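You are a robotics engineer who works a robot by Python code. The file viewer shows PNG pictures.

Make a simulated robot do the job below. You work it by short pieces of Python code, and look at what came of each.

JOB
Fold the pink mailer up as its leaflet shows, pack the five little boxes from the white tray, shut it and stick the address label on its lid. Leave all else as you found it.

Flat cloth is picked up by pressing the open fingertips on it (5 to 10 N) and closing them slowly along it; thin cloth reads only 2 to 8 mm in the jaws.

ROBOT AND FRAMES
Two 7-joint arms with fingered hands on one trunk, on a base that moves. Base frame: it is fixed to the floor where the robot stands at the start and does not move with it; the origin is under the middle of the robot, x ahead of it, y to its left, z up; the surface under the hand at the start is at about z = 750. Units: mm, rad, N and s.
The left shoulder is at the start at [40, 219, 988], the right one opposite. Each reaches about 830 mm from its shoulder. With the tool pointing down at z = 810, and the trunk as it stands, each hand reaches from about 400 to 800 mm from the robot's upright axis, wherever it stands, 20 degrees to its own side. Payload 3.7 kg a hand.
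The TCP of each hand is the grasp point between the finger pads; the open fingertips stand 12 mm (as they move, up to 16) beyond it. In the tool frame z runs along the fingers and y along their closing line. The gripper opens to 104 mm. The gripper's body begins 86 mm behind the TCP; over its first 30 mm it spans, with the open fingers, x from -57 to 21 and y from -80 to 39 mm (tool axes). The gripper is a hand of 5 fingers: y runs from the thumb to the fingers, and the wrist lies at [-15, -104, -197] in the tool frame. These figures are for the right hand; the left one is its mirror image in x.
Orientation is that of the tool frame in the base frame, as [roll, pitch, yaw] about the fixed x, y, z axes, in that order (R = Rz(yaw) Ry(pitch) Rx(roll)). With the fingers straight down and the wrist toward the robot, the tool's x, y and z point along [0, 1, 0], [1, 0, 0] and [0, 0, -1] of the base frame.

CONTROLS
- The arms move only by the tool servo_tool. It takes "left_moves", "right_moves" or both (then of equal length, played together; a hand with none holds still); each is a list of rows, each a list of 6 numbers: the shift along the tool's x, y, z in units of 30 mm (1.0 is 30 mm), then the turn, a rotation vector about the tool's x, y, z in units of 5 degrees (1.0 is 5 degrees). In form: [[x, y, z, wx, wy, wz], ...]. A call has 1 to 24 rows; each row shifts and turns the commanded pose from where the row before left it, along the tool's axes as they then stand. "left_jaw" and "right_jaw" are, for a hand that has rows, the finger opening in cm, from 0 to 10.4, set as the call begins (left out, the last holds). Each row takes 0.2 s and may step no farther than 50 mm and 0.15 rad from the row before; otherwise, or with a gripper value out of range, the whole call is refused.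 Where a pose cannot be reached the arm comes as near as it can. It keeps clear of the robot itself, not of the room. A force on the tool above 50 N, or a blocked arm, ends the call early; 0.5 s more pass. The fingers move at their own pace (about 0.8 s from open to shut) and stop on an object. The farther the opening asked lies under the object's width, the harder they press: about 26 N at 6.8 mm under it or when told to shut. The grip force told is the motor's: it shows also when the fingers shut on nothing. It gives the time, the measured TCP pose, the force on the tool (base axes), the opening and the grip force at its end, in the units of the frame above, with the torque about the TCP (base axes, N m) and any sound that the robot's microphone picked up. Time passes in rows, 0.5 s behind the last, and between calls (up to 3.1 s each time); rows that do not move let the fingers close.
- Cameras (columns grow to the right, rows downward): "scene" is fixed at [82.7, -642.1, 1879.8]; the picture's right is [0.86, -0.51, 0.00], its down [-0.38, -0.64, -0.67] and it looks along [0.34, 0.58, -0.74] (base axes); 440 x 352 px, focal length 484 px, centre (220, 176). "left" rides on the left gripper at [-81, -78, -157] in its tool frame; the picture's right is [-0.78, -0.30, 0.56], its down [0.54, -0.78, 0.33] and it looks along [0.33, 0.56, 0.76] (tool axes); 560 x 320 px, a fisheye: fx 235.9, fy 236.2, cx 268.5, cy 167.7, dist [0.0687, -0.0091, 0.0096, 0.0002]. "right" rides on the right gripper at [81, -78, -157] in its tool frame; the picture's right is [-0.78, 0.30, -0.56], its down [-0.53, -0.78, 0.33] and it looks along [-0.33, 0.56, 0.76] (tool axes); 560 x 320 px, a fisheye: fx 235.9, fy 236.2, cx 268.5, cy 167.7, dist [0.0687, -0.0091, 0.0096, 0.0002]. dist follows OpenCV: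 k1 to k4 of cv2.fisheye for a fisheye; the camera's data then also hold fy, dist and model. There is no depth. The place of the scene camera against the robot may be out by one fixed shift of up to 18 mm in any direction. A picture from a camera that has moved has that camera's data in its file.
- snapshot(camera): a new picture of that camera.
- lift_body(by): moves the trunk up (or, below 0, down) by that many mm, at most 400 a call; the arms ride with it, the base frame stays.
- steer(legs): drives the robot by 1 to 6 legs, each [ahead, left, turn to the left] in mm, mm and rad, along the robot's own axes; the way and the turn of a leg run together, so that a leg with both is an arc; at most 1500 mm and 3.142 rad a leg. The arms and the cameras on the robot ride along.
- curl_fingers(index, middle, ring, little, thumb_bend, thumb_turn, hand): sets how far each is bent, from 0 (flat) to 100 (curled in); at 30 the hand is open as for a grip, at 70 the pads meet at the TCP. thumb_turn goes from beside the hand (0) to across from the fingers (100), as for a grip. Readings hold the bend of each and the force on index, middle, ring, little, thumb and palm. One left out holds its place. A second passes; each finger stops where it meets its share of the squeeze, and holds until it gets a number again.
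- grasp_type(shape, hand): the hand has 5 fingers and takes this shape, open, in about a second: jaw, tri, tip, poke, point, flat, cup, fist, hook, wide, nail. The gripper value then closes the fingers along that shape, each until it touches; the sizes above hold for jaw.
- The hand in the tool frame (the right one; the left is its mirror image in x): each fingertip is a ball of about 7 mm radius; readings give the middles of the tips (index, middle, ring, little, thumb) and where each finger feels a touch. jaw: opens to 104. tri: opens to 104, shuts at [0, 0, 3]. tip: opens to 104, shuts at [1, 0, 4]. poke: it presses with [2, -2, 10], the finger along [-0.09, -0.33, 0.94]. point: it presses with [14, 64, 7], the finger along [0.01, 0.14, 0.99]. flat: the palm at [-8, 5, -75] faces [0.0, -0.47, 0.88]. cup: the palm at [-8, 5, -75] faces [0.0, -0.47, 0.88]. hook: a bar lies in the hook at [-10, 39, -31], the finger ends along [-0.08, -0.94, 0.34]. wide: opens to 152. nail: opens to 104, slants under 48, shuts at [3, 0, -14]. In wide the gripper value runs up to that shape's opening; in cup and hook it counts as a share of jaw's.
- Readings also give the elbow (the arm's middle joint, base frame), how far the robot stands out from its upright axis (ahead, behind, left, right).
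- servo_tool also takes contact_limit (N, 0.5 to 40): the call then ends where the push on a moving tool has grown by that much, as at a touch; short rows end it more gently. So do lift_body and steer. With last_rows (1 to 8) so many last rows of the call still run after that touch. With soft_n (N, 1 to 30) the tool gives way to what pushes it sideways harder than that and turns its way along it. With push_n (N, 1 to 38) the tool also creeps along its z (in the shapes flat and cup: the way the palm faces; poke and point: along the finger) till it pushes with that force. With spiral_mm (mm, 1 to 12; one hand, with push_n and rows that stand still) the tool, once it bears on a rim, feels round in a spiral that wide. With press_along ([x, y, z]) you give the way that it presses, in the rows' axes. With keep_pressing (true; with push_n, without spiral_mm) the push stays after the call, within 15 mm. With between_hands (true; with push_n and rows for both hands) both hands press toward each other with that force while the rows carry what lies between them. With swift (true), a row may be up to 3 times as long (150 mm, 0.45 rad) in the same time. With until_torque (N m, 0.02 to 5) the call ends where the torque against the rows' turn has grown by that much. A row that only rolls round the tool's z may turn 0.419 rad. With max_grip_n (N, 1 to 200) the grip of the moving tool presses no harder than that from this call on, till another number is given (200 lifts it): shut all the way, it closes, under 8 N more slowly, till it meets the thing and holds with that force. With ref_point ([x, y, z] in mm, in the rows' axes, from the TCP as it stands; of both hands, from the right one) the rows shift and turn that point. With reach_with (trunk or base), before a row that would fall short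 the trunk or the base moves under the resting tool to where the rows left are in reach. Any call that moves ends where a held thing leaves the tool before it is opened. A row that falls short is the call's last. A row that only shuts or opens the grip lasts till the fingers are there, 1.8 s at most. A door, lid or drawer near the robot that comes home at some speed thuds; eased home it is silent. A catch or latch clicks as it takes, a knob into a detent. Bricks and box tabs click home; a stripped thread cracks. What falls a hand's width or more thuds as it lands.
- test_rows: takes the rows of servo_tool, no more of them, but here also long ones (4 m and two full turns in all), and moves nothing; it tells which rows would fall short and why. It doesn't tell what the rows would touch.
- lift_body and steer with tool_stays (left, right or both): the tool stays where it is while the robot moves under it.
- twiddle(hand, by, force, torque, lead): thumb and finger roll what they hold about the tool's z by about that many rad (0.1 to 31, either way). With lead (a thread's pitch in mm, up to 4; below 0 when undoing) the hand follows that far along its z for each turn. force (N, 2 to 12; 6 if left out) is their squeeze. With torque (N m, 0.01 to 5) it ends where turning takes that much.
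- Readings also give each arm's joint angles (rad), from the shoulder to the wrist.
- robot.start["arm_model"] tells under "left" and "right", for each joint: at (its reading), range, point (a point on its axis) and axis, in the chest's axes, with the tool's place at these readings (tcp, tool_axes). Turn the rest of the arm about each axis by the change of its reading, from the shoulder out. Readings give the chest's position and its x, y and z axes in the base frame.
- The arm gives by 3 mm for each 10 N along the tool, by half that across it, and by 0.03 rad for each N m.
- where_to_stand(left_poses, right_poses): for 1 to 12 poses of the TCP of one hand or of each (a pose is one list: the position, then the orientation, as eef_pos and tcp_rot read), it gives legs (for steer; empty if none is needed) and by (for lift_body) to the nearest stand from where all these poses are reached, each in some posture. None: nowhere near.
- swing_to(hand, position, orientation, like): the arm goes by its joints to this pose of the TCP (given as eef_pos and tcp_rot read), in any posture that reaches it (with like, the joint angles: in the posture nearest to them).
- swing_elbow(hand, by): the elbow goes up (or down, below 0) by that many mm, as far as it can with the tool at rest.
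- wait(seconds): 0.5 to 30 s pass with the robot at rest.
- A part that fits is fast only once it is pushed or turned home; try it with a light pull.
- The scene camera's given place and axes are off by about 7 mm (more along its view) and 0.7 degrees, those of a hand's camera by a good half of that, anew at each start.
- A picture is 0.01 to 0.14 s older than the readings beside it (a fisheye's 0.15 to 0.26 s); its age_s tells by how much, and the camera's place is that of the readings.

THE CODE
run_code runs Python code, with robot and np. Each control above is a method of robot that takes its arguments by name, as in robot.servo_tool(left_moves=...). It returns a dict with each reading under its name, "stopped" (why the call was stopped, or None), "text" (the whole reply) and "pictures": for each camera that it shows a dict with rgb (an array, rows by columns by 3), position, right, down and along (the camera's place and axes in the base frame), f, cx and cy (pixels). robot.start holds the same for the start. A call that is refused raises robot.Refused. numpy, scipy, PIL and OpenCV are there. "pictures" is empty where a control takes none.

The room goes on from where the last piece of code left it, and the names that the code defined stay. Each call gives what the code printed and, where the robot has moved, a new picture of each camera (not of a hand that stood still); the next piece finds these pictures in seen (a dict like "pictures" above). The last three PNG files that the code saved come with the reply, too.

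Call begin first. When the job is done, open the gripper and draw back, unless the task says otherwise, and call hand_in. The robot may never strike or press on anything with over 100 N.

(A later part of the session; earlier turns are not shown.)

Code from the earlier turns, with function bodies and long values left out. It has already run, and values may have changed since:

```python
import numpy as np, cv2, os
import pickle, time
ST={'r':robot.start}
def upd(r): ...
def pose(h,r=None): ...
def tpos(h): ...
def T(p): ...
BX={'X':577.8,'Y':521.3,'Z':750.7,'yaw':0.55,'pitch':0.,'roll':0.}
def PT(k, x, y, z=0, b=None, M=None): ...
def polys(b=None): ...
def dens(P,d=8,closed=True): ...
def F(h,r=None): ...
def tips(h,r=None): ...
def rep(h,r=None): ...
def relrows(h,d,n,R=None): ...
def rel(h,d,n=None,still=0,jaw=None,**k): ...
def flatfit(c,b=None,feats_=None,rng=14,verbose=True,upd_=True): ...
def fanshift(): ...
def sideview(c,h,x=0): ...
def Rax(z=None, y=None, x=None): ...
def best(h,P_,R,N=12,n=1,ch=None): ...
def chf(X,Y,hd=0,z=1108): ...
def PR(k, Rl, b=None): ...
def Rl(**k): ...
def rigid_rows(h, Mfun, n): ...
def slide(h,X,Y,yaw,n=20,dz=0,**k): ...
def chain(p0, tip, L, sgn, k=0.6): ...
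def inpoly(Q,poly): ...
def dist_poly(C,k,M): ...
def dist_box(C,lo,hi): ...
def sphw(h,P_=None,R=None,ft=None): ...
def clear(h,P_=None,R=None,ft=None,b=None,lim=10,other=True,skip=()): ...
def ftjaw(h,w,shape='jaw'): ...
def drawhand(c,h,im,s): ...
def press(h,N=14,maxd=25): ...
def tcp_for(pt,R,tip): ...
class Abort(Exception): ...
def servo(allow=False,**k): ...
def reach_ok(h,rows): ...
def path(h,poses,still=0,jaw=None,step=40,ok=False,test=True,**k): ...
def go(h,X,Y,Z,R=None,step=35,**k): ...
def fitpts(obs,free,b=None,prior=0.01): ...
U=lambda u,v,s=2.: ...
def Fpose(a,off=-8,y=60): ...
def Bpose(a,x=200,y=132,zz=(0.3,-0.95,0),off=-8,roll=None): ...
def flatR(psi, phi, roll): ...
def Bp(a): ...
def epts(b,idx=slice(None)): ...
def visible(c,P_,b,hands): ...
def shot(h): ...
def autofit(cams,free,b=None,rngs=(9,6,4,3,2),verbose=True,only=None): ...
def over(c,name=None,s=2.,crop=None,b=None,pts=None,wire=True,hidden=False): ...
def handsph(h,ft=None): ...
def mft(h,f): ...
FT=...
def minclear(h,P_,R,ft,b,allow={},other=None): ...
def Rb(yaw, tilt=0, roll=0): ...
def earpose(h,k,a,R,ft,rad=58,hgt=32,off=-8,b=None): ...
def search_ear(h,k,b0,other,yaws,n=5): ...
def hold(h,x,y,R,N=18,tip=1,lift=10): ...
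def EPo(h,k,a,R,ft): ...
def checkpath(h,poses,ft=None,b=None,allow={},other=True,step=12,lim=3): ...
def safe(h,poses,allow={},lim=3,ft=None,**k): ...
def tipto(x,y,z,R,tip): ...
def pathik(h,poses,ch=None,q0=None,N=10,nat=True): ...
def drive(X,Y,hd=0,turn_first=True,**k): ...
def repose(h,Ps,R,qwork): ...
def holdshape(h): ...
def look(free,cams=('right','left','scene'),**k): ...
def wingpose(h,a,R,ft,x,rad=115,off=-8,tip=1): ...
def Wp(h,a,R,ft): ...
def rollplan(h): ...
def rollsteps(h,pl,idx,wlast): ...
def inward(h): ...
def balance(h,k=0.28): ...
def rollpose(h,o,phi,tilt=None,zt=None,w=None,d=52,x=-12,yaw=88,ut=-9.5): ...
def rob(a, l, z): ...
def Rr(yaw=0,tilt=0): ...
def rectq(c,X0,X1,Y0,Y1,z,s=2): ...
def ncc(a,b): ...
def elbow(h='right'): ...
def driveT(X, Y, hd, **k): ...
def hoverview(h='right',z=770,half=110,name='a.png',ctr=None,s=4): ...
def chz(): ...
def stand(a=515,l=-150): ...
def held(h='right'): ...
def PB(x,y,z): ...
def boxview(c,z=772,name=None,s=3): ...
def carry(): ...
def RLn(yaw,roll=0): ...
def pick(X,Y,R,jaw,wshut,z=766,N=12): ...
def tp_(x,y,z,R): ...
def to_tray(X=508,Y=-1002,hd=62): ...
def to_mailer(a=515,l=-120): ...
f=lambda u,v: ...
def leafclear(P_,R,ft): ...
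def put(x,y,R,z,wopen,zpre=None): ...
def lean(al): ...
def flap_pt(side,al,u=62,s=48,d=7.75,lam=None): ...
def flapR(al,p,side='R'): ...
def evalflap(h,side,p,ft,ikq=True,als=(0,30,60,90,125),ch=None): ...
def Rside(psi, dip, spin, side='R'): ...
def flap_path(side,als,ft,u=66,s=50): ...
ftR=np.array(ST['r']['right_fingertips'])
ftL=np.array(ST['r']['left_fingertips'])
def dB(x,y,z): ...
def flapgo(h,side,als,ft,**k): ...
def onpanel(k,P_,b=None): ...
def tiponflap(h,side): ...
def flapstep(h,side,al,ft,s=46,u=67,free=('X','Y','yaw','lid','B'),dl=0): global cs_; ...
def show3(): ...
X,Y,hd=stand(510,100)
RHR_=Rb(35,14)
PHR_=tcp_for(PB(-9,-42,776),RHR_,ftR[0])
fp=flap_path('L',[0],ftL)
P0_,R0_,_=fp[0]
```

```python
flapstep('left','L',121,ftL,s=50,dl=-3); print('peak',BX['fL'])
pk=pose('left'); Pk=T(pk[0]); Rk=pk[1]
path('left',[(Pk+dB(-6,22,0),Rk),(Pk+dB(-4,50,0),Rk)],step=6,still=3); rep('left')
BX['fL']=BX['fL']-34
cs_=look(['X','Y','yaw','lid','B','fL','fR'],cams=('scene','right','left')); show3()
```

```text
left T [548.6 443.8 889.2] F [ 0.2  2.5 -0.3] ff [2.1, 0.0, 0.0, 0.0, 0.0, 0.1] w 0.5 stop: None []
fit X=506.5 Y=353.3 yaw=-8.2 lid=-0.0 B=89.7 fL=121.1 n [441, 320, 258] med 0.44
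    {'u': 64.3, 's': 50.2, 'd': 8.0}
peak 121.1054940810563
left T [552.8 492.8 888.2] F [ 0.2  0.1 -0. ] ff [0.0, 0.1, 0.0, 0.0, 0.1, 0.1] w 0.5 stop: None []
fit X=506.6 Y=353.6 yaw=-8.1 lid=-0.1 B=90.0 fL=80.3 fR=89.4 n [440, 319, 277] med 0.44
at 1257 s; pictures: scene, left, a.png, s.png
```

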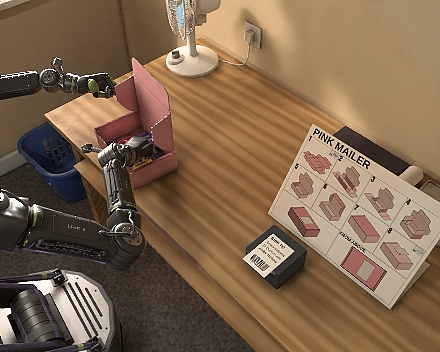

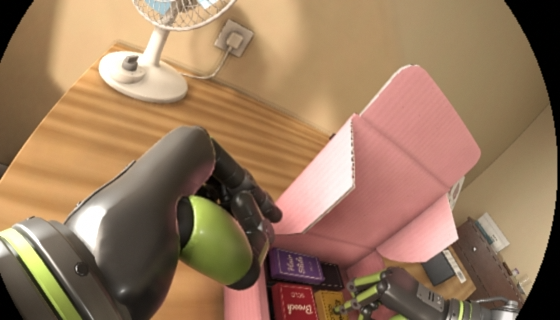

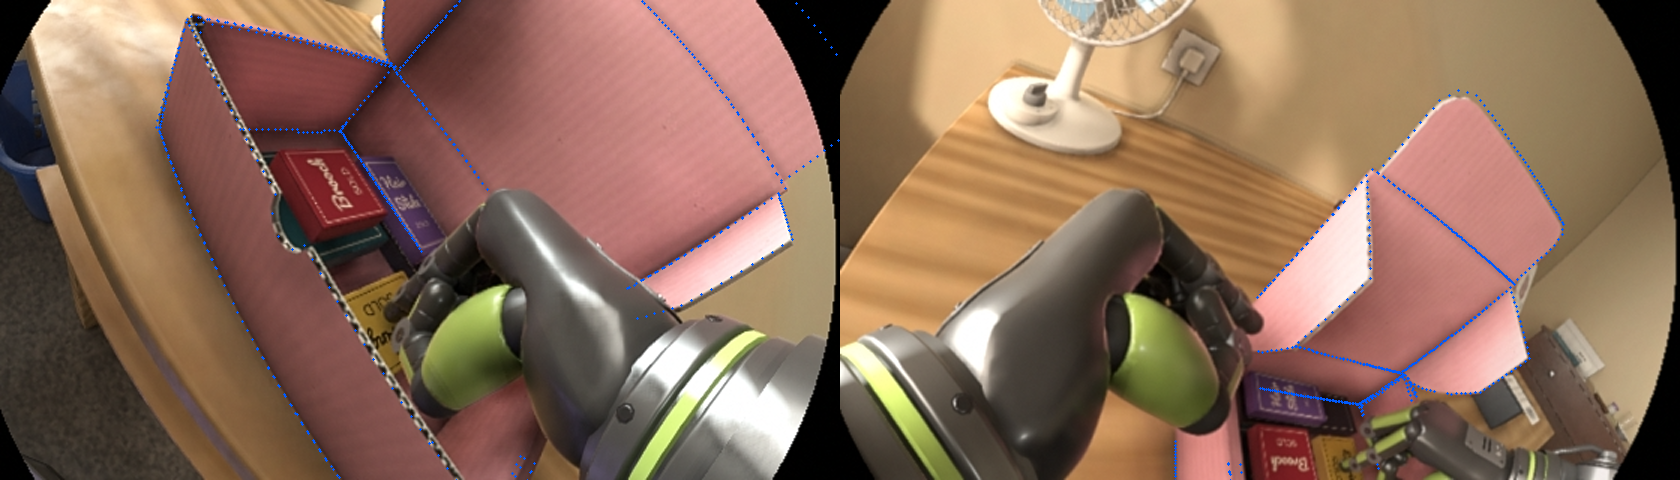

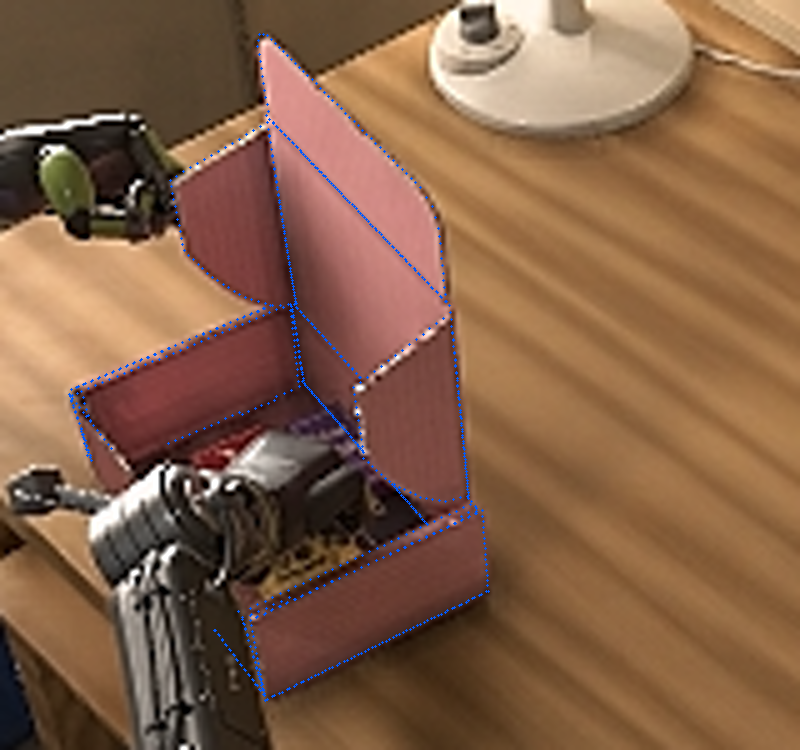

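```python
path('left',[(Pk+dB(-6,22,0),Rk),(Pk,Rk),(Pk+dB(4.5,-6,0),Rk)],step=5,still=2); rep('left'); pk2=pose('left')
BX['fL']=128; cs_=look(['lid','B','fL'],cams=('scene','right','left'))
path('left',[(Pk+dB(-6,22,0),Rk),(Pk+dB(-4,50,0),Rk)],step=6,still=3); rep('left')
BX['fL']=88
cs_=look(['X','Y','yaw','lid','B','fL'],cams=('scene','right','left')); show3()
```

```text
left T [552.5 438.6 890.5] F [-0.2  2.1 -0.5] ff [2.2, 0.1, 0.0, 0.1, 0.0, 0.1] w 0.5 stop: None []
fit lid=-2.0 B=91.1 fL=130.8 n [421, 319, 256] med 0.45
left T [550.  494.6 887.7] F [ 0.3 -0.4  0.2] ff [0.0, 0.0, 0.1, 0.0, 0.0, 0.1] w 0.5 stop: None []
fit X=505.3 Y=353.7 yaw=-8.3 lid=1.7 B=88.4 fL=89.3 n [453, 314, 276] med 0.42
at 1263 s; pictures: scene, left, a.png, s.png
```

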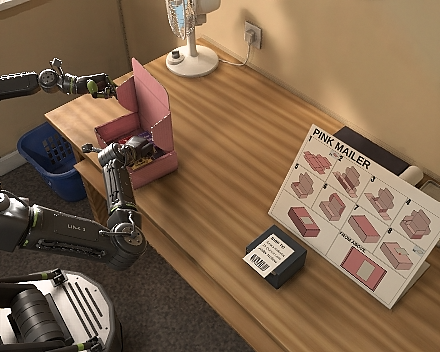

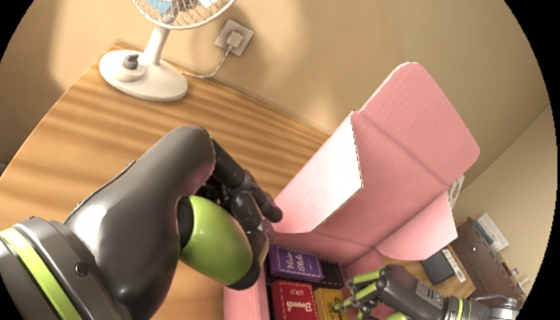

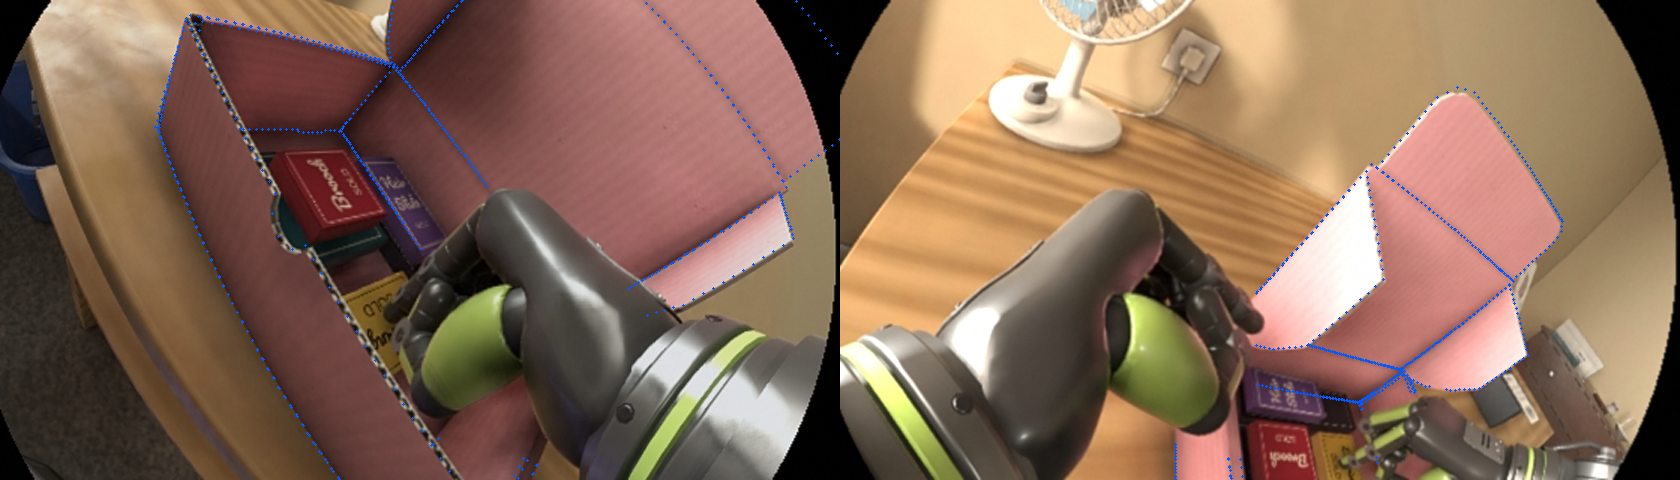

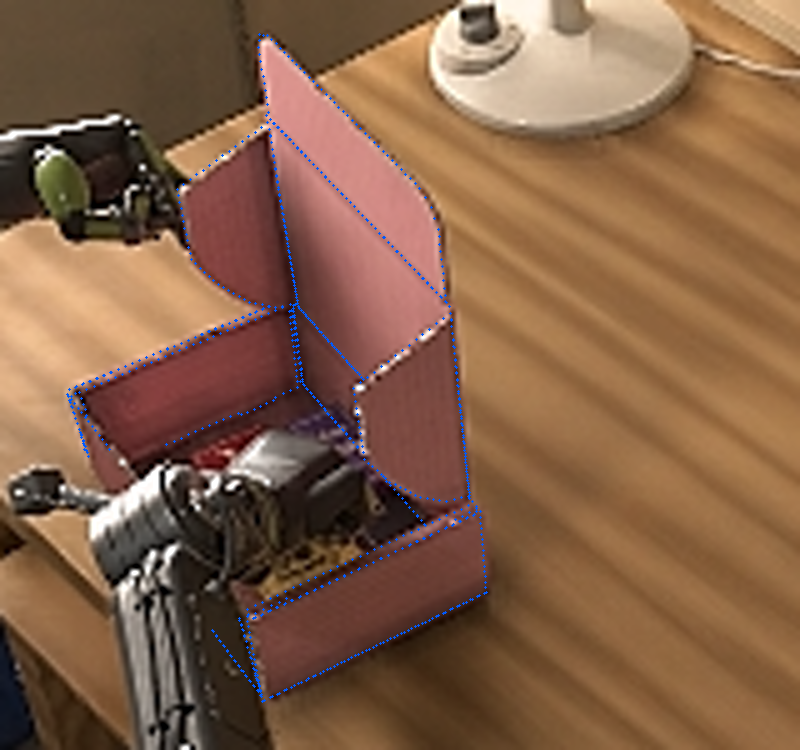

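```python
BX.update(lid=0.3,B=89.7)
rel('left',dB(-15,50,30),n=4)
rel('right',[0,0,25],n=4); safe('right',[(tpos('right')+dB(-25,0,110),RHR_),(PB(-70,-40,1000),Rb(25,10))],step=30,lim=2)
def tuck_pt(th,s=50,y=0,d=7.75,lid=None,b=None):
    b=dict(b or BX); b['tuck']=th
    if lid is not None: b['lid']=lid
    return PT('tuck',309.2+s,y,-d,b),b
def sup_pose(psi,dip,spin,u=120,y=0):
    R=Rside(psi,dip,spin,'L'); return tcp_for(PT('lid',154.2+u,y,7.75),R,ftL[0]),R
for l in (100,30):
  X,Y,hd=stand(510,l); ch_=chf(X,Y,hd,chz())
  print('stand',l)
  for psi,dip,spin in ((10,0,90),(25,0,90),(25,-10,90),(25,-15,60),(10,-15,90)):
    Ps,Rs=sup_pose(psi,dip,spin); b=dict(BX,tuck=103)
    print(' sup',psi,dip,spin,minclear('left',Ps,Rs,ftL,b,{'lid':['index3']}),pathik('left',[(Ps,Rs)],ch=ch_,q0=[0.3,0.7,-0.3,1.8,1.0,-0.3,0.7]))
  Ps,Rs=sup_pose(25,-10,90); oth=sphw('left',Ps,Rs,ftL)
  for yaw,t0_,t1_ in ((10,10,10),(25,15,15),(25,25,15),(40,20,10)):
    poses=[];ms=[]
    for th in (0,30,60,85,103):
        pt,b=tuck_pt(th); R=Rb(yaw,t0_+(t1_-t0_)*th/103); P_=tcp_for(pt,R,ftR[0]); poses.append((P_,R)); ms.append(minclear('right',P_,R,ftR,b,{'tuck':['index3']},oth))
    print(' push',yaw,t0_,t1_,min(ms),pathik('right',poses,ch=ch_,q0=ST['r']['right_joint angles']))
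```

```text
stand 100
 sup 10 0 90 (2.5214296900588415, 'tuck', 'thumb1') (-1.05, [0.19, -0.4, 0.35, 1.92, -0.4, 0.03, 0.77], [0.19, -0.4, 0.35, 1.92, -0.4, 0.03, 0.77])
 sup 25 0 90 (0.8169794014719987, 'tuck', 'palm') (0.0, [0.06, -0.4, -0.11, 1.87, -0.89, -0.42, 2.01], [0.06, -0.4, -0.11, 1.87, -0.89, -0.42, 2.01])
 sup 25 -10 90 (5.904239570627389, 'lid', 'index2') (-0.28, [0.06, -0.4, 0.13, 1.79, -0.03, -0.02, 1.08], [0.06, -0.4, 0.13, 1.79, -0.03, -0.02, 1.08])
 sup 25 -15 60 (-20.353813922401823, 'F', 'wrist') (0.14, [0.12, -0.26, -0.08, 1.5, 0.29, 0.53, 0.67], [0.12, -0.26, -0.08, 1.5, 0.29, 0.53, 0.67])
 sup 10 -15 90 (9.805749550307077, 'lid', 'index2') (0.0, [0.12, -0.4, -0.2, 1.57, 1.1, 0.66, 0.12], [0.12, -0.4, -0.2, 1.57, 1.1, 0.66, 0.12])
 push 10 10 10 (8.299920718073459, 'tuck', 'index2') (0.36, [1.46, -0.04, -1.11, 1.27, 0.61, -1.51, 0.93], [1.32, 0.02, -1.18, 1.56, 0.53, -1.61, 1.09])
 push 25 15 15 (6.007900338833483, 'tuck', 'index2') (0.47, [1.4, 0.07, -1.08, 1.39, 0.68, -1.31, 0.72], [1.27, 0.14, -1.16, 1.67, 0.56, -1.39, 0.89])
 push 25 25 15 (3.3875210531579008, 'tuck', 'index2') (0.54, [1.32, 0.14, -1.11, 1.55, 0.5, -1.22, 0.83], [1.26, 0.14, -1.15, 1.67, 0.56, -1.39, 0.89])
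 push 40 20 10 (3.4865949149596798, 'tuck', 'index2') (0.57, [1.35, 0.17, -1.06, 1.43, 0.85, -1.09, 0.45], [1.31, 0.17, -1.12, 1.57, 0.85, -1.26, 0.56])
stand 30
 sup 10 0 90 (2.5214296900588415, 'tuck', 'thumb1') (-0.7, [0.07, -0.4, -0.05, 1.67, 1.05, 0.45, -0.4], [0.07, -0.4, -0.05, 1.67, 1.05, 0.45, -0.4])
 sup 25 0 90 (0.8169794014719987, 'tuck', 'palm') (0.0, [0.09, -0.4, -0.31, 1.75, -1.28, -0.56, 2.39], [0.09, -0.4, -0.31, 1.75, -1.28, -0.56, 2.39])
 sup 25 -10 90 (5.904239570627389, 'lid', 'index2') (-0.39, [0.04, -0.4, -0.0, 1.68, 0.75, 0.15, 0.21], [0.04, -0.4, -0.0, 1.68, 0.75, 0.15, 0.21])
 sup 25 -15 60 (-20.353813922401823, 'F', 'wrist') (0.0, [0.14, -0.4, -0.13, 1.39, 0.23, 0.63, 0.59], [0.14, -0.4, -0.13, 1.39, 0.23, 0.63, 0.59])
 sup 10 -15 90 (9.805749550307077, 'lid', 'index2') (0.0, [0.2, -0.4, -0.39, 1.4, 1.15, 0.9, 0.11], [0.2, -0.4, -0.39, 1.4, 1.15, 0.9, 0.11])
 push 10 10 10 (8.299920718073459, 'tuck', 'index2') (0.37, [1.41, 0.15, -1.06, 1.46, 0.66, -1.54, 0.89], [1.28, 0.23, -1.13, 1.74, 0.57, -1.62, 1.05])
 push 25 15 15 (6.007900338833483, 'tuck', 'index2') (0.6, [1.36, 0.26, -1.03, 1.55, 0.75, -1.32, 0.67], [1.22, 0.34, -1.09, 1.82, 0.63, -1.38, 0.83])
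 push 25 25 15 (3.3875210531579008, 'tuck', 'index2') (0.63, [1.28, 0.33, -1.05, 1.69, 0.58, -1.21, 0.77], [1.23, 0.34, -1.1, 1.82, 0.63, -1.38, 0.84])
 push 40 20 10 (3.4865949149596798, 'tuck', 'index2') (0.75, [1.32, 0.35, -1.01, 1.55, 0.94, -1.09, 0.38], [1.27, 0.37, -1.08, 1.7, 0.93, -1.25, 0.5])
at 1267 s; pictures: scene, right, left
```

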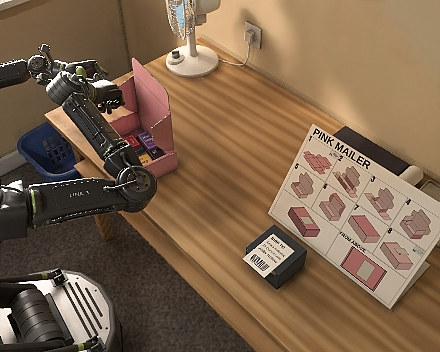

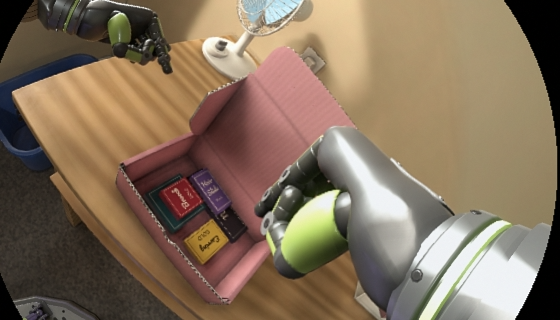

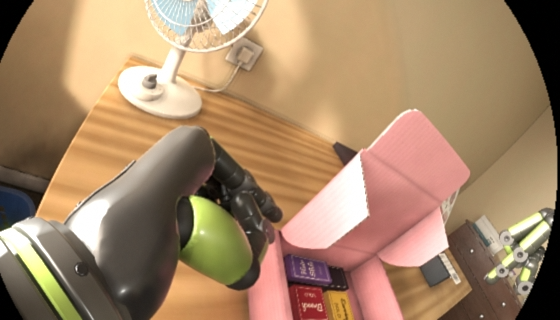

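```python
rs=np.random.RandomState(2); t0=time.time(); out=[]
b103=dict(BX,tuck=103); ftptL=mft('left',FT['point'])
for it in range(900):
    shp=rs.choice(['poke','point']); ft=ftL if shp=='poke' else ftptL
    psi,dip,spin,u=rs.uniform(0,55),rs.uniform(-15,30),rs.uniform(20,110),rs.uniform(100,125)
    R=Rside(psi,dip,spin,'L'); P_=tcp_for(PT('lid',154.2+u,0,7.75),R,ft[0])
    m=minclear('left',P_,R,ft,b103,{'lid':['index3']})
    if m[0]>6:
        mm=pathik('left',[(P_,R)],q0=[0.3,0.5,-0.6,1.8,1.0,0.2,0.7])
        out.append((mm[0],round(m[0]),m[1:],str(shp),np.round([psi,dip,spin,u]).tolist(),mm[1]))
    if time.time()-t0>45: break
out.sort(key=lambda a:-a[0]); print(it,len(out))
for o in out[:25]: print(o)
```

```text
899 169
(0.72, 9, ('lid', 'index2'), 'point', [54.0, 16.0, 48.0, 116.0], [0.14, 0.47, -0.44, 1.8, 0.88, 0.03, 0.42])
(0.68, 6, ('tuck', 'index1'), 'point', [50.0, 19.0, 43.0, 123.0], [0.11, 0.4, -0.35, 1.84, 0.82, -0.06, 0.3])
(0.67, 10, ('lid', 'index2'), 'point', [48.0, 21.0, 42.0, 113.0], [0.08, 0.34, -0.3, 1.85, 0.79, -0.12, 0.25])
(0.65, 11, ('fL', 'palm'), 'point', [34.0, 25.0, 24.0, 110.0], [0.04, 0.25, -0.26, 1.85, 0.59, -0.09, 0.06])
(0.61, 12, ('lid', 'index2'), 'point', [36.0, 25.0, 28.0, 109.0], [0.03, 0.21, -0.23, 1.86, 0.61, -0.14, 0.07])
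(0.61, 11, ('lid', 'index2'), 'point', [47.0, 24.0, 44.0, 108.0], [0.03, 0.21, -0.2, 1.89, 0.71, -0.27, 0.21])
(0.6, 12, ('tuck', 'index1'), 'point', [38.0, 21.0, 33.0, 115.0], [0.03, 0.2, -0.24, 1.84, 0.66, -0.08, 0.1])
(0.59, 7, ('tuck', 'index1'), 'point', [51.0, 18.0, 52.0, 121.0], [0.04, 0.19, -0.19, 1.9, 0.81, -0.26, 0.27])
(0.58, 9, ('F', 'wrist'), 'point', [54.0, -6.0, 76.0, 111.0], [0.03, 0.18, -0.34, 1.79, 1.09, 0.09, 0.52])
(0.55, 8, ('F', 'wrist'), 'point', [52.0, 7.0, 64.0, 103.0], [0.01, 0.15, -0.25, 1.82, 0.97, -0.07, 0.32])
(0.53, 13, ('lid', 'index2'), 'point', [33.0, 28.0, 26.0, 102.0], [0.0, 0.13, -0.18, 1.89, 0.53, -0.21, 0.02])
(0.51, 10, ('lid', 'index2'), 'point', [55.0, -12.0, 85.0, 110.0], [0.01, 0.1, -0.3, 1.81, 1.17, 0.02, 0.57])
(0.5, 9, ('F', 'wrist'), 'point', [49.0, -11.0, 77.0, 118.0], [0.03, 0.1, -0.36, 1.76, 1.07, 0.2, 0.49])
(0.47, 10, ('lid', 'index2'), 'point', [52.0, 0.0, 71.0, 109.0], [-0.01, 0.07, -0.23, 1.82, 1.03, -0.07, 0.35])
(0.42, 10, ('lid', 'index2'), 'point', [51.0, 16.0, 59.0, 114.0], [-0.01, 0.02, -0.11, 1.92, 0.75, -0.35, 0.29])
(0.4, 12, ('lid', 'index2'), 'point', [41.0, 19.0, 46.0, 114.0], [-0.02, -0.0, -0.14, 1.88, 0.67, -0.19, 0.11])
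(0.35, 12, ('lid', 'index2'), 'point', [43.0, 23.0, 49.0, 108.0], [-0.02, -0.05, -0.08, 1.94, 0.59, -0.36, 0.17])
(0.31, 12, ('lid', 'index2'), 'point', [46.0, 5.0, 65.0, 114.0], [-0.04, -0.09, -0.14, 1.84, 0.87, -0.12, 0.21])
(0.3, 11, ('F', 'wrist'), 'point', [21.0, 23.0, 23.0, 112.0], [-0.04, -0.1, -0.13, 1.85, 0.4, -0.05, -0.12])
(0.28, 8, ('tuck', 'index1'), 'point', [51.0, 23.0, 64.0, 109.0], [-0.0, -0.13, -0.03, 2.03, 0.47, -0.63, 0.43])
(0.28, 10, ('lid', 'index2'), 'point', [53.0, -8.0, 82.0, 122.0], [-0.04, -0.12, -0.11, 1.87, 1.04, -0.22, 0.42])
(0.27, 10, ('lid', 'index2'), 'point', [54.0, 14.0, 72.0, 104.0], [-0.02, -0.13, -0.02, 1.97, 0.66, -0.52, 0.45])
(0.24, 13, ('lid', 'index2'), 'point', [36.0, 23.0, 46.0, 105.0], [-0.05, -0.17, -0.07, 1.92, 0.49, -0.3, 0.09])
(0.22, 6, ('tuck', 'index1'), 'point', [46.0, 25.0, 59.0, 110.0], [-0.02, -0.18, -0.03, 2.03, 0.4, -0.58, 0.35])
(0.2, 11, ('tuck', 'index1'), 'point', [32.0, 21.0, 43.0, 114.0], [-0.06, -0.2, -0.07, 1.91, 0.47, -0.22, 0.03])
at 1267 s; pictures: none, as the robot has not moved
```

```python
safe('right',[(PB(-60,-90,1090),Rb(20,10))],step=30)
safe('left',[(PB(-30,260,980),Rside(60,18,70,'L'))],step=30)
upd(robot.grasp_type(shape='point',hand='left')); upd(robot.wait(seconds=0.5)); ftLp=np.array(ST['r']['left_fingertips']); print(ftLp)
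Rs=Rside(42,20,35,'L'); Ps=tcp_for(PT('lid',154.2+116,0,7.75),Rs,ftLp[0])
print(minclear('left',Ps,Rs,ftLp,b103,{'lid':['index3']}))
pre=[(Ps+dB(-130,150,40),Rs),(Ps+dB(-110,20,10),Rs),(Ps+dB(-40,0,0),Rs),(Ps+dB(-8,0,0),Rs)]
print(pathik('left',pre,q0=ST['r']['left_joint angles']), checkpath('left',pre,lim=-50))
```

```text
[[-12.4  58.4   3. ]
 [ 11.   -7.2 -56.6]
 [ 24.9  -9.9 -62.9]
 [ 37.4  -9.7 -66.2]
 [-17.3  31.7 -26.3]]
(8.665657062810654, 'tuck', 'index1')
(0.32, [-0.4, 0.32, 0.36, 2.19, 1.85, -0.47, -0.72], [0.0, 0.11, -0.13, 1.86, 1.34, -0.23, -0.59]) (8.000000000000078, 'lid', 'index3', 3, 3, 3)
at 1272 s; pictures: scene, right, left
```

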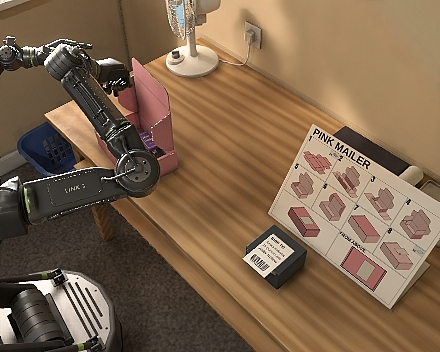

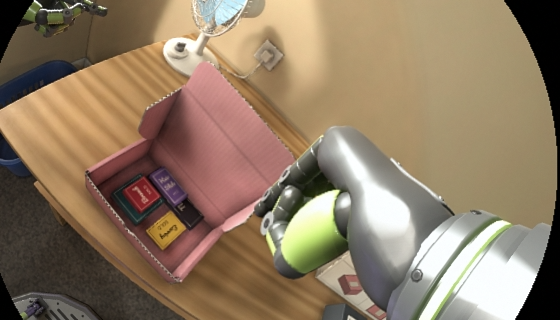

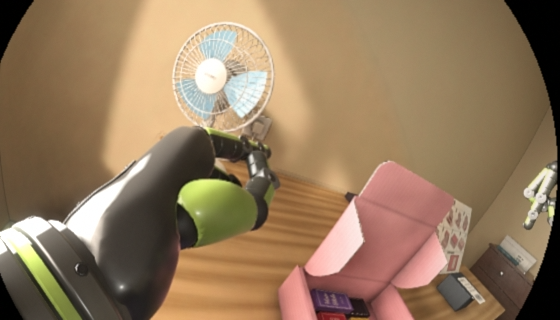

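```python
pre=[(Ps+dB(-100,190,45),Rs),(Ps+dB(-95,20,15),Rs),(Ps+dB(-40,0,0),Rs),(Ps+dB(-10,0,0),Rs)]
safe('left',pre,step=25,still=2,lim=5); rep('left'); print(np.round(ST['r']['left_joint angles'],2), elbow('left'))
cs_=look(['X','Y','yaw','lid','B','fL','fR'],cams=('scene','right','left')); show3()
print(onpanel('lid',tips('left')[0])-[154.2,0,0])
```

```text
left T [536.3 346.1 891.2] F [ 0.1  0.1 -0.1] ff [0.0, 0.0, 0.1, 0.1, 0.0, 0.0] w 0.5 stop: None []
[ 0.   0.2 -0.2  1.9  1.3 -0.1 -0.5] [ 93. 594. 817.]
fit X=508.9 Y=353.6 yaw=-8.3 lid=-0.4 B=90.8 fL=92.9 fR=88.8 n [361, 375, 243] med 0.40
[116.4  -0.2  17.9]
at 1277 s; pictures: scene, left, a.png, s.png
```

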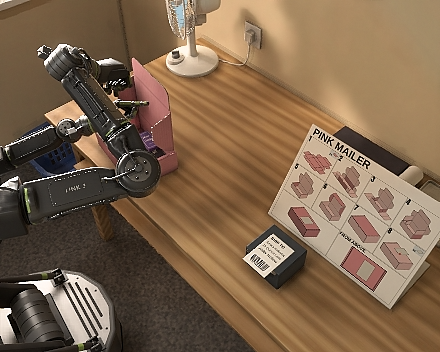

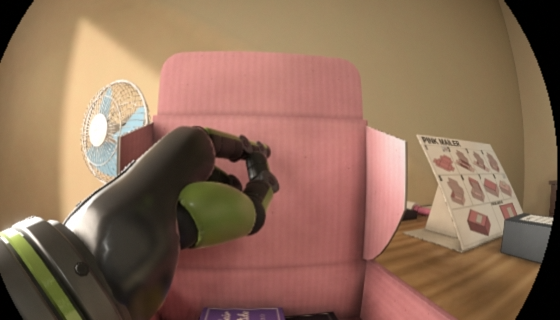

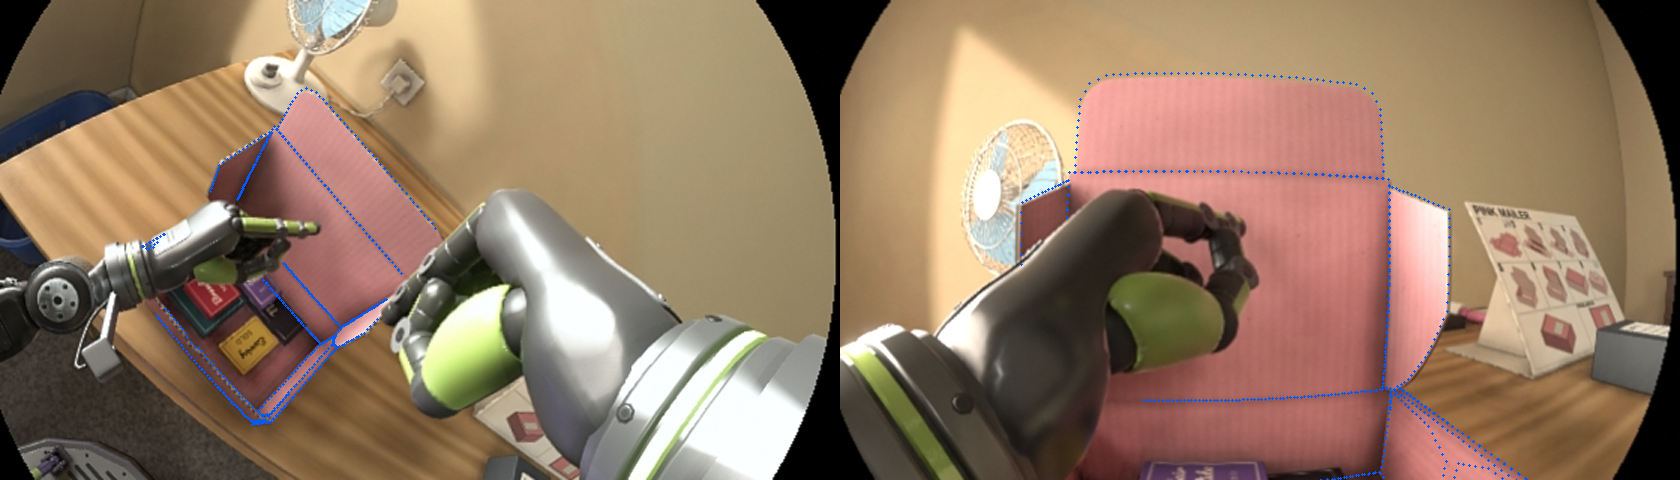

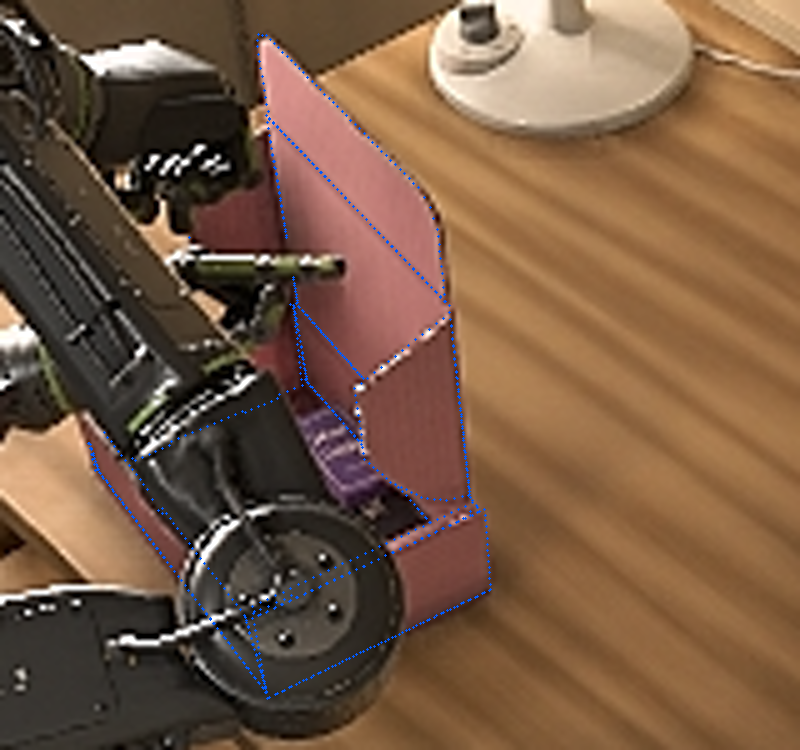

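```python
BX.update(fL=90,lid=0,B=90.3)
rel('left',dB(4,0,0),n=2)
Rp_=Rb(22,10)
def tk(th,s=50,lid=None,d=7.75,R=None,y=0):
    R=Rp_ if R is None else R; pt,b=tuck_pt(th,s=s,lid=lid,d=d,y=y); return (tcp_for(pt,R,ftR[0]),R)
P0_,_=tk(0,d=17)
safe('right',[(P0_+dB(-60,-20,65),Rp_),(P0_+dB(0,0,55),Rp_),(P0_,Rp_)],step=20,still=2,lim=4); rep('right')
def tipontuck(h='right'):
    L=onpanel('tuck',tips(h)[0]); return dict(s=round(float(L[0]-309.2),1),y=round(float(L[1]),1),d=round(float(-L[2]),1))
print(tipontuck())
path('right',[tk(0),tk(0,lid=3),tk(12,lid=4),tk(24,lid=5),tk(35,lid=5),tk(45,lid=5)],step=6,still=2); rep('right'); rep('left')
BX['tuck']=42; BX['lid']=5
cs_=look(['X','Y','yaw','lid','B','tuck'],cams=('scene','right','left')); print(tipontuck()); show3()
```

```text
right T [ 600.9  335.8 1033.1] F [-0.2 -0.1  0. ] ff [0.0, 0.1, 0.0, 0.0, 0.1, 0.1] w 0.0 stop: None []
{'s': 50.3, 'y': -1.4, 'd': 15.6}
right T [ 540.4  346.8 1022. ] F [ 3.1 -1.   2.2] ff [4.7, 0.1, 0.0, 0.0, 0.0, 0.0] w 0.0 stop: None []
left T [538.  344.  889.2] F [-4.3  1.3 -2.6] ff [5.3, 0.1, 0.0, 0.0, 0.0, 0.0] w 0.5 stop: None []
fit X=515.3 Y=345.0 yaw=-4.3 lid=10.9 B=89.4 tuck=29.1 n [273, 190, 195] med 0.36
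{'s': 46.3, 'y': 7.1, 'd': 7.5}
at 1285 s; pictures: scene, right, a.png, s.png
```

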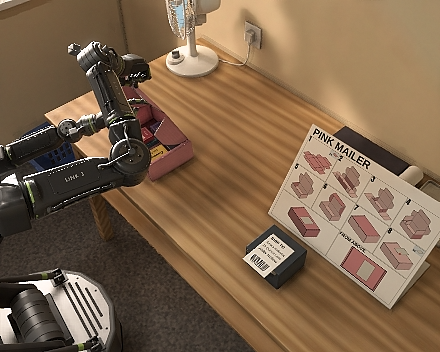

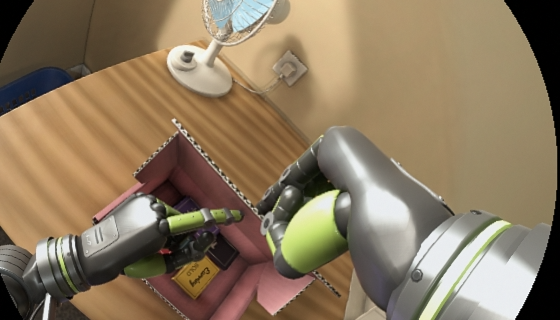

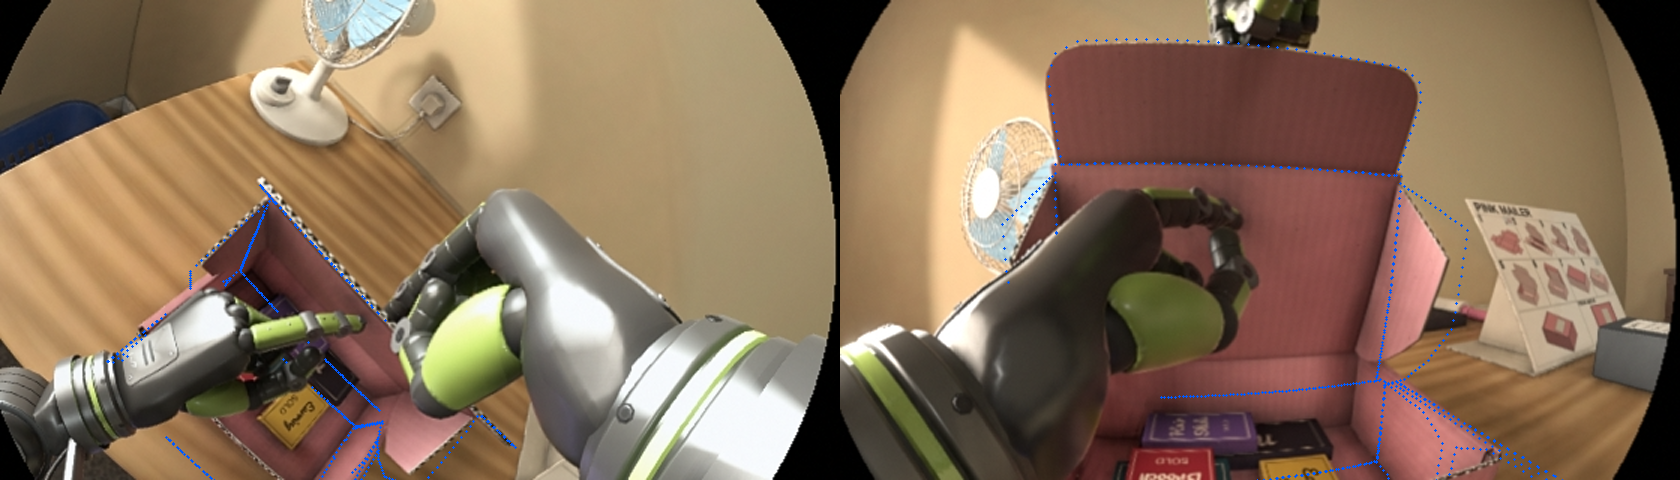

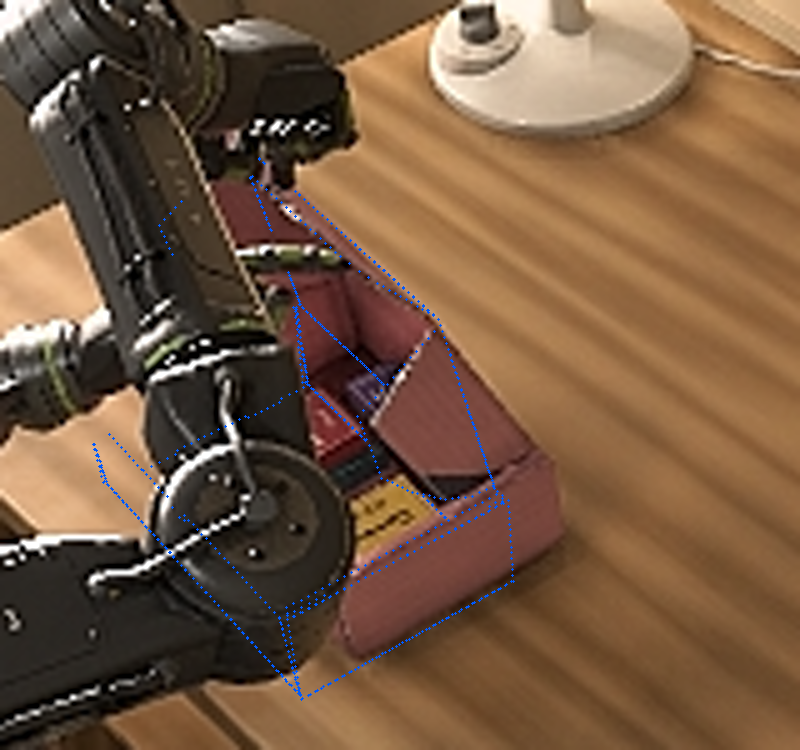

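```python
BX.update(X=555,Y=343,yaw=-4,lid=24,B=90,tuck=15)
autofit(cs_,['X','Y','yaw','lid','tuck']); autofit(cs_,['X','Y','yaw','lid','tuck','B']); print(tipontuck(), onpanel('lid',tips('left')[0])-[154.2,0,0]); show3()
```

```text
fit X=558.4 Y=344.5 yaw=-4.9 lid=24.0 tuck=14.7 n [282, 265, 190] med 0.44
fit X=558.9 Y=344.3 yaw=-5.0 lid=24.1 tuck=14.5 B=90.0 n [284, 264, 183] med 0.45
{'s': 59.5, 'y': 4.4, 'd': 8.0} [135.6   1.9  13.3]
at 1285 s; pictures: a.png, s.png
```

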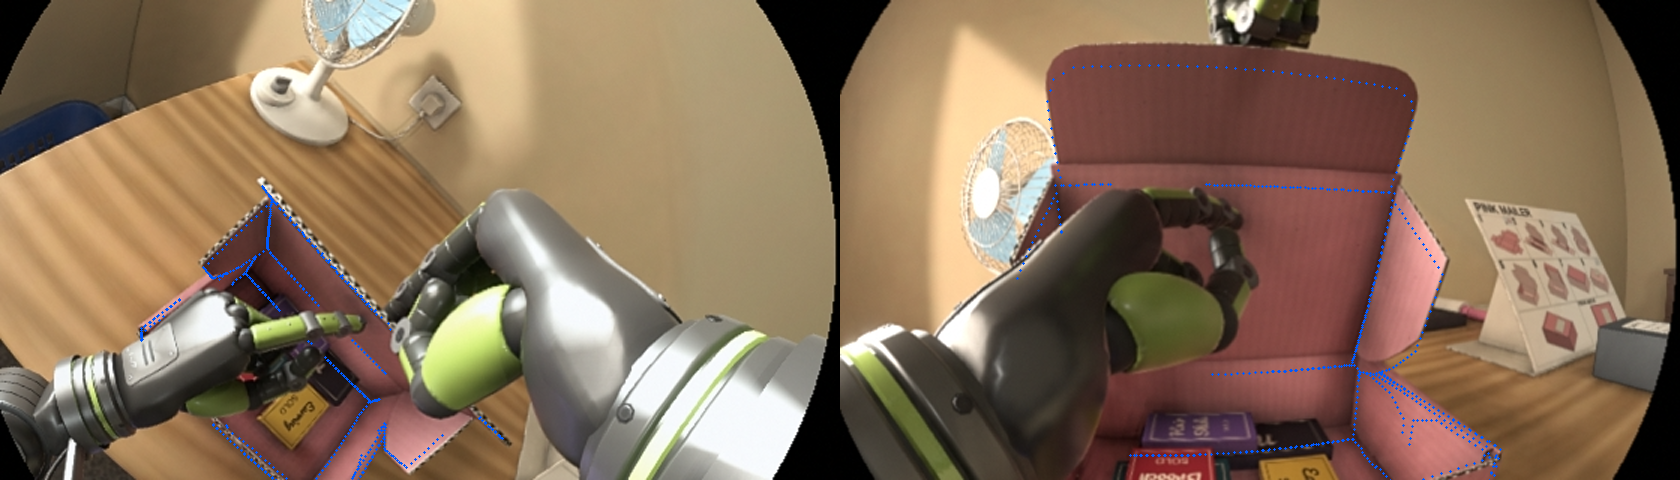

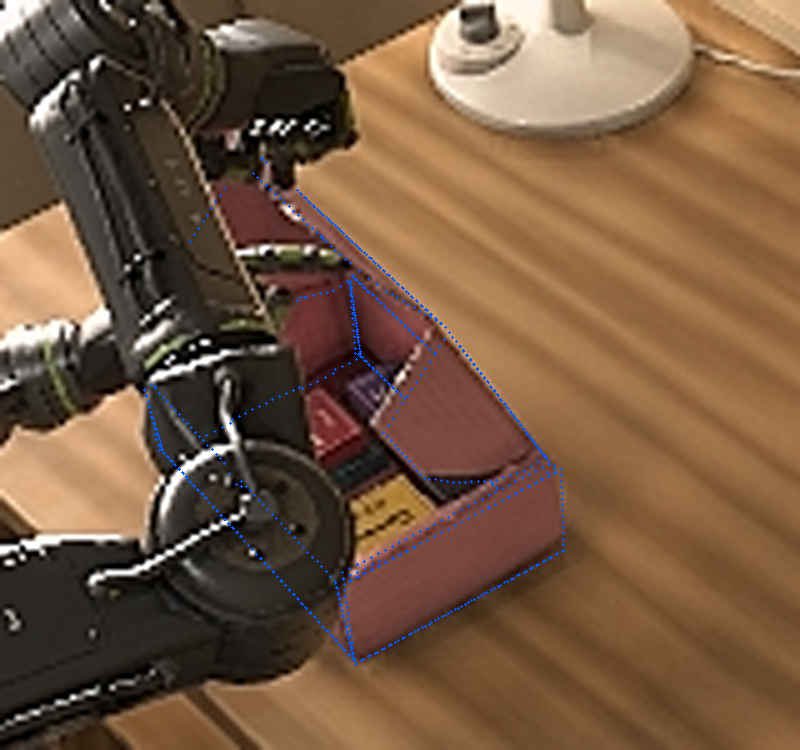

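```python
BX.update(X=552,pitch=-4,Z=756,lid=19,tuck=18)
autofit(cs_,['X','Y','yaw','lid','tuck','pitch','Z']); autofit(cs_,['X','Y','yaw','lid','tuck','pitch','Z','roll','B']); print(tipontuck(), onpanel('lid',tips('left')[0])-[154.2,0,0]); show3()
```

```text
fit X=561.0 Y=345.0 yaw=-5.6 lid=23.0 tuck=13.3 pitch=-3.2 Z=759.2 n [325, 292, 286] med 0.45
fit X=563.6 Y=345.1 yaw=-5.2 lid=18.8 tuck=14.3 pitch=-2.7 Z=759.6 roll=0.1 B=94.0 n [321, 299, 281] med 0.44
{'s': 46.4, 'y': 3.6, 'd': 8.2} [123.1   1.   11.5]
at 1285 s; pictures: a.png, s.png
```

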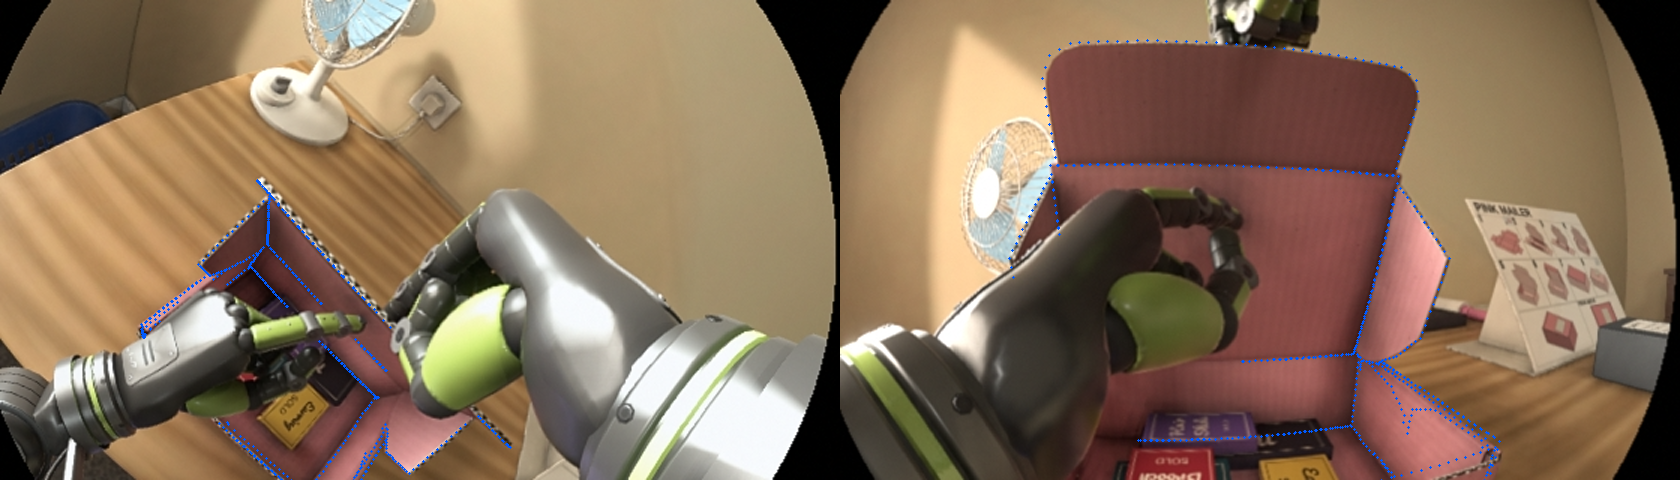

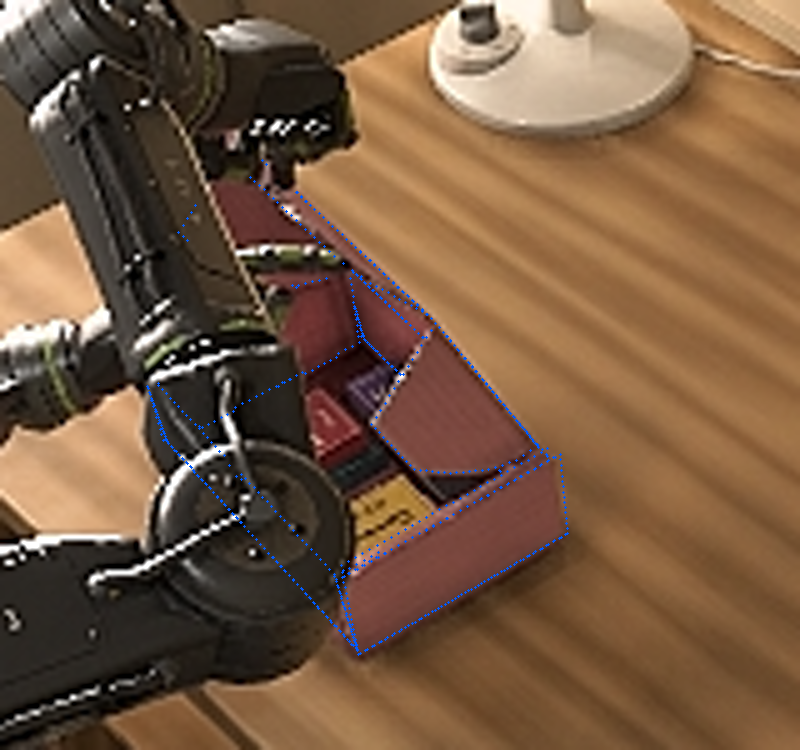

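```python
p0=tpos('right')
path('right',[(p0+dB(30,0,6),Rp_),(p0+dB(65,0,12),Rp_),(p0+dB(90,0,40),Rp_)],step=5,still=3); rep('right'); rep('left')
BX.update(X=560,pitch=0,roll=0,Z=750.7,lid=6,tuck=4,B=90.5)
cs_=look(['X','Y','yaw','lid','tuck'],cams=('scene','right','left')); autofit(cs_,['X','Y','yaw','lid','tuck','B','fL','fR']); show3()
```

```text
right T [ 627.3  340.8 1056.8] F [ 0.  -0.4  0.3] ff [0.0, 0.0, 0.0, 0.0, 0.0, 0.1] w 0.0 stop: None []
left T [540.  344.1 890.4] F [-0.2  0.2  0. ] ff [0.1, 0.0, 0.0, 0.1, 0.0, 0.0] w 0.5 stop: None []
fit X=569.1 Y=345.3 yaw=-6.0 lid=9.3 tuck=0.5 n [408, 334, 293] med 0.42
fit X=569.4 Y=345.3 yaw=-5.9 lid=7.9 tuck=1.0 B=91.5 fL=95.1 fR=88.9 n [403, 336, 301] med 0.44
at 1291 s; pictures: scene, right, a.png, s.png
```

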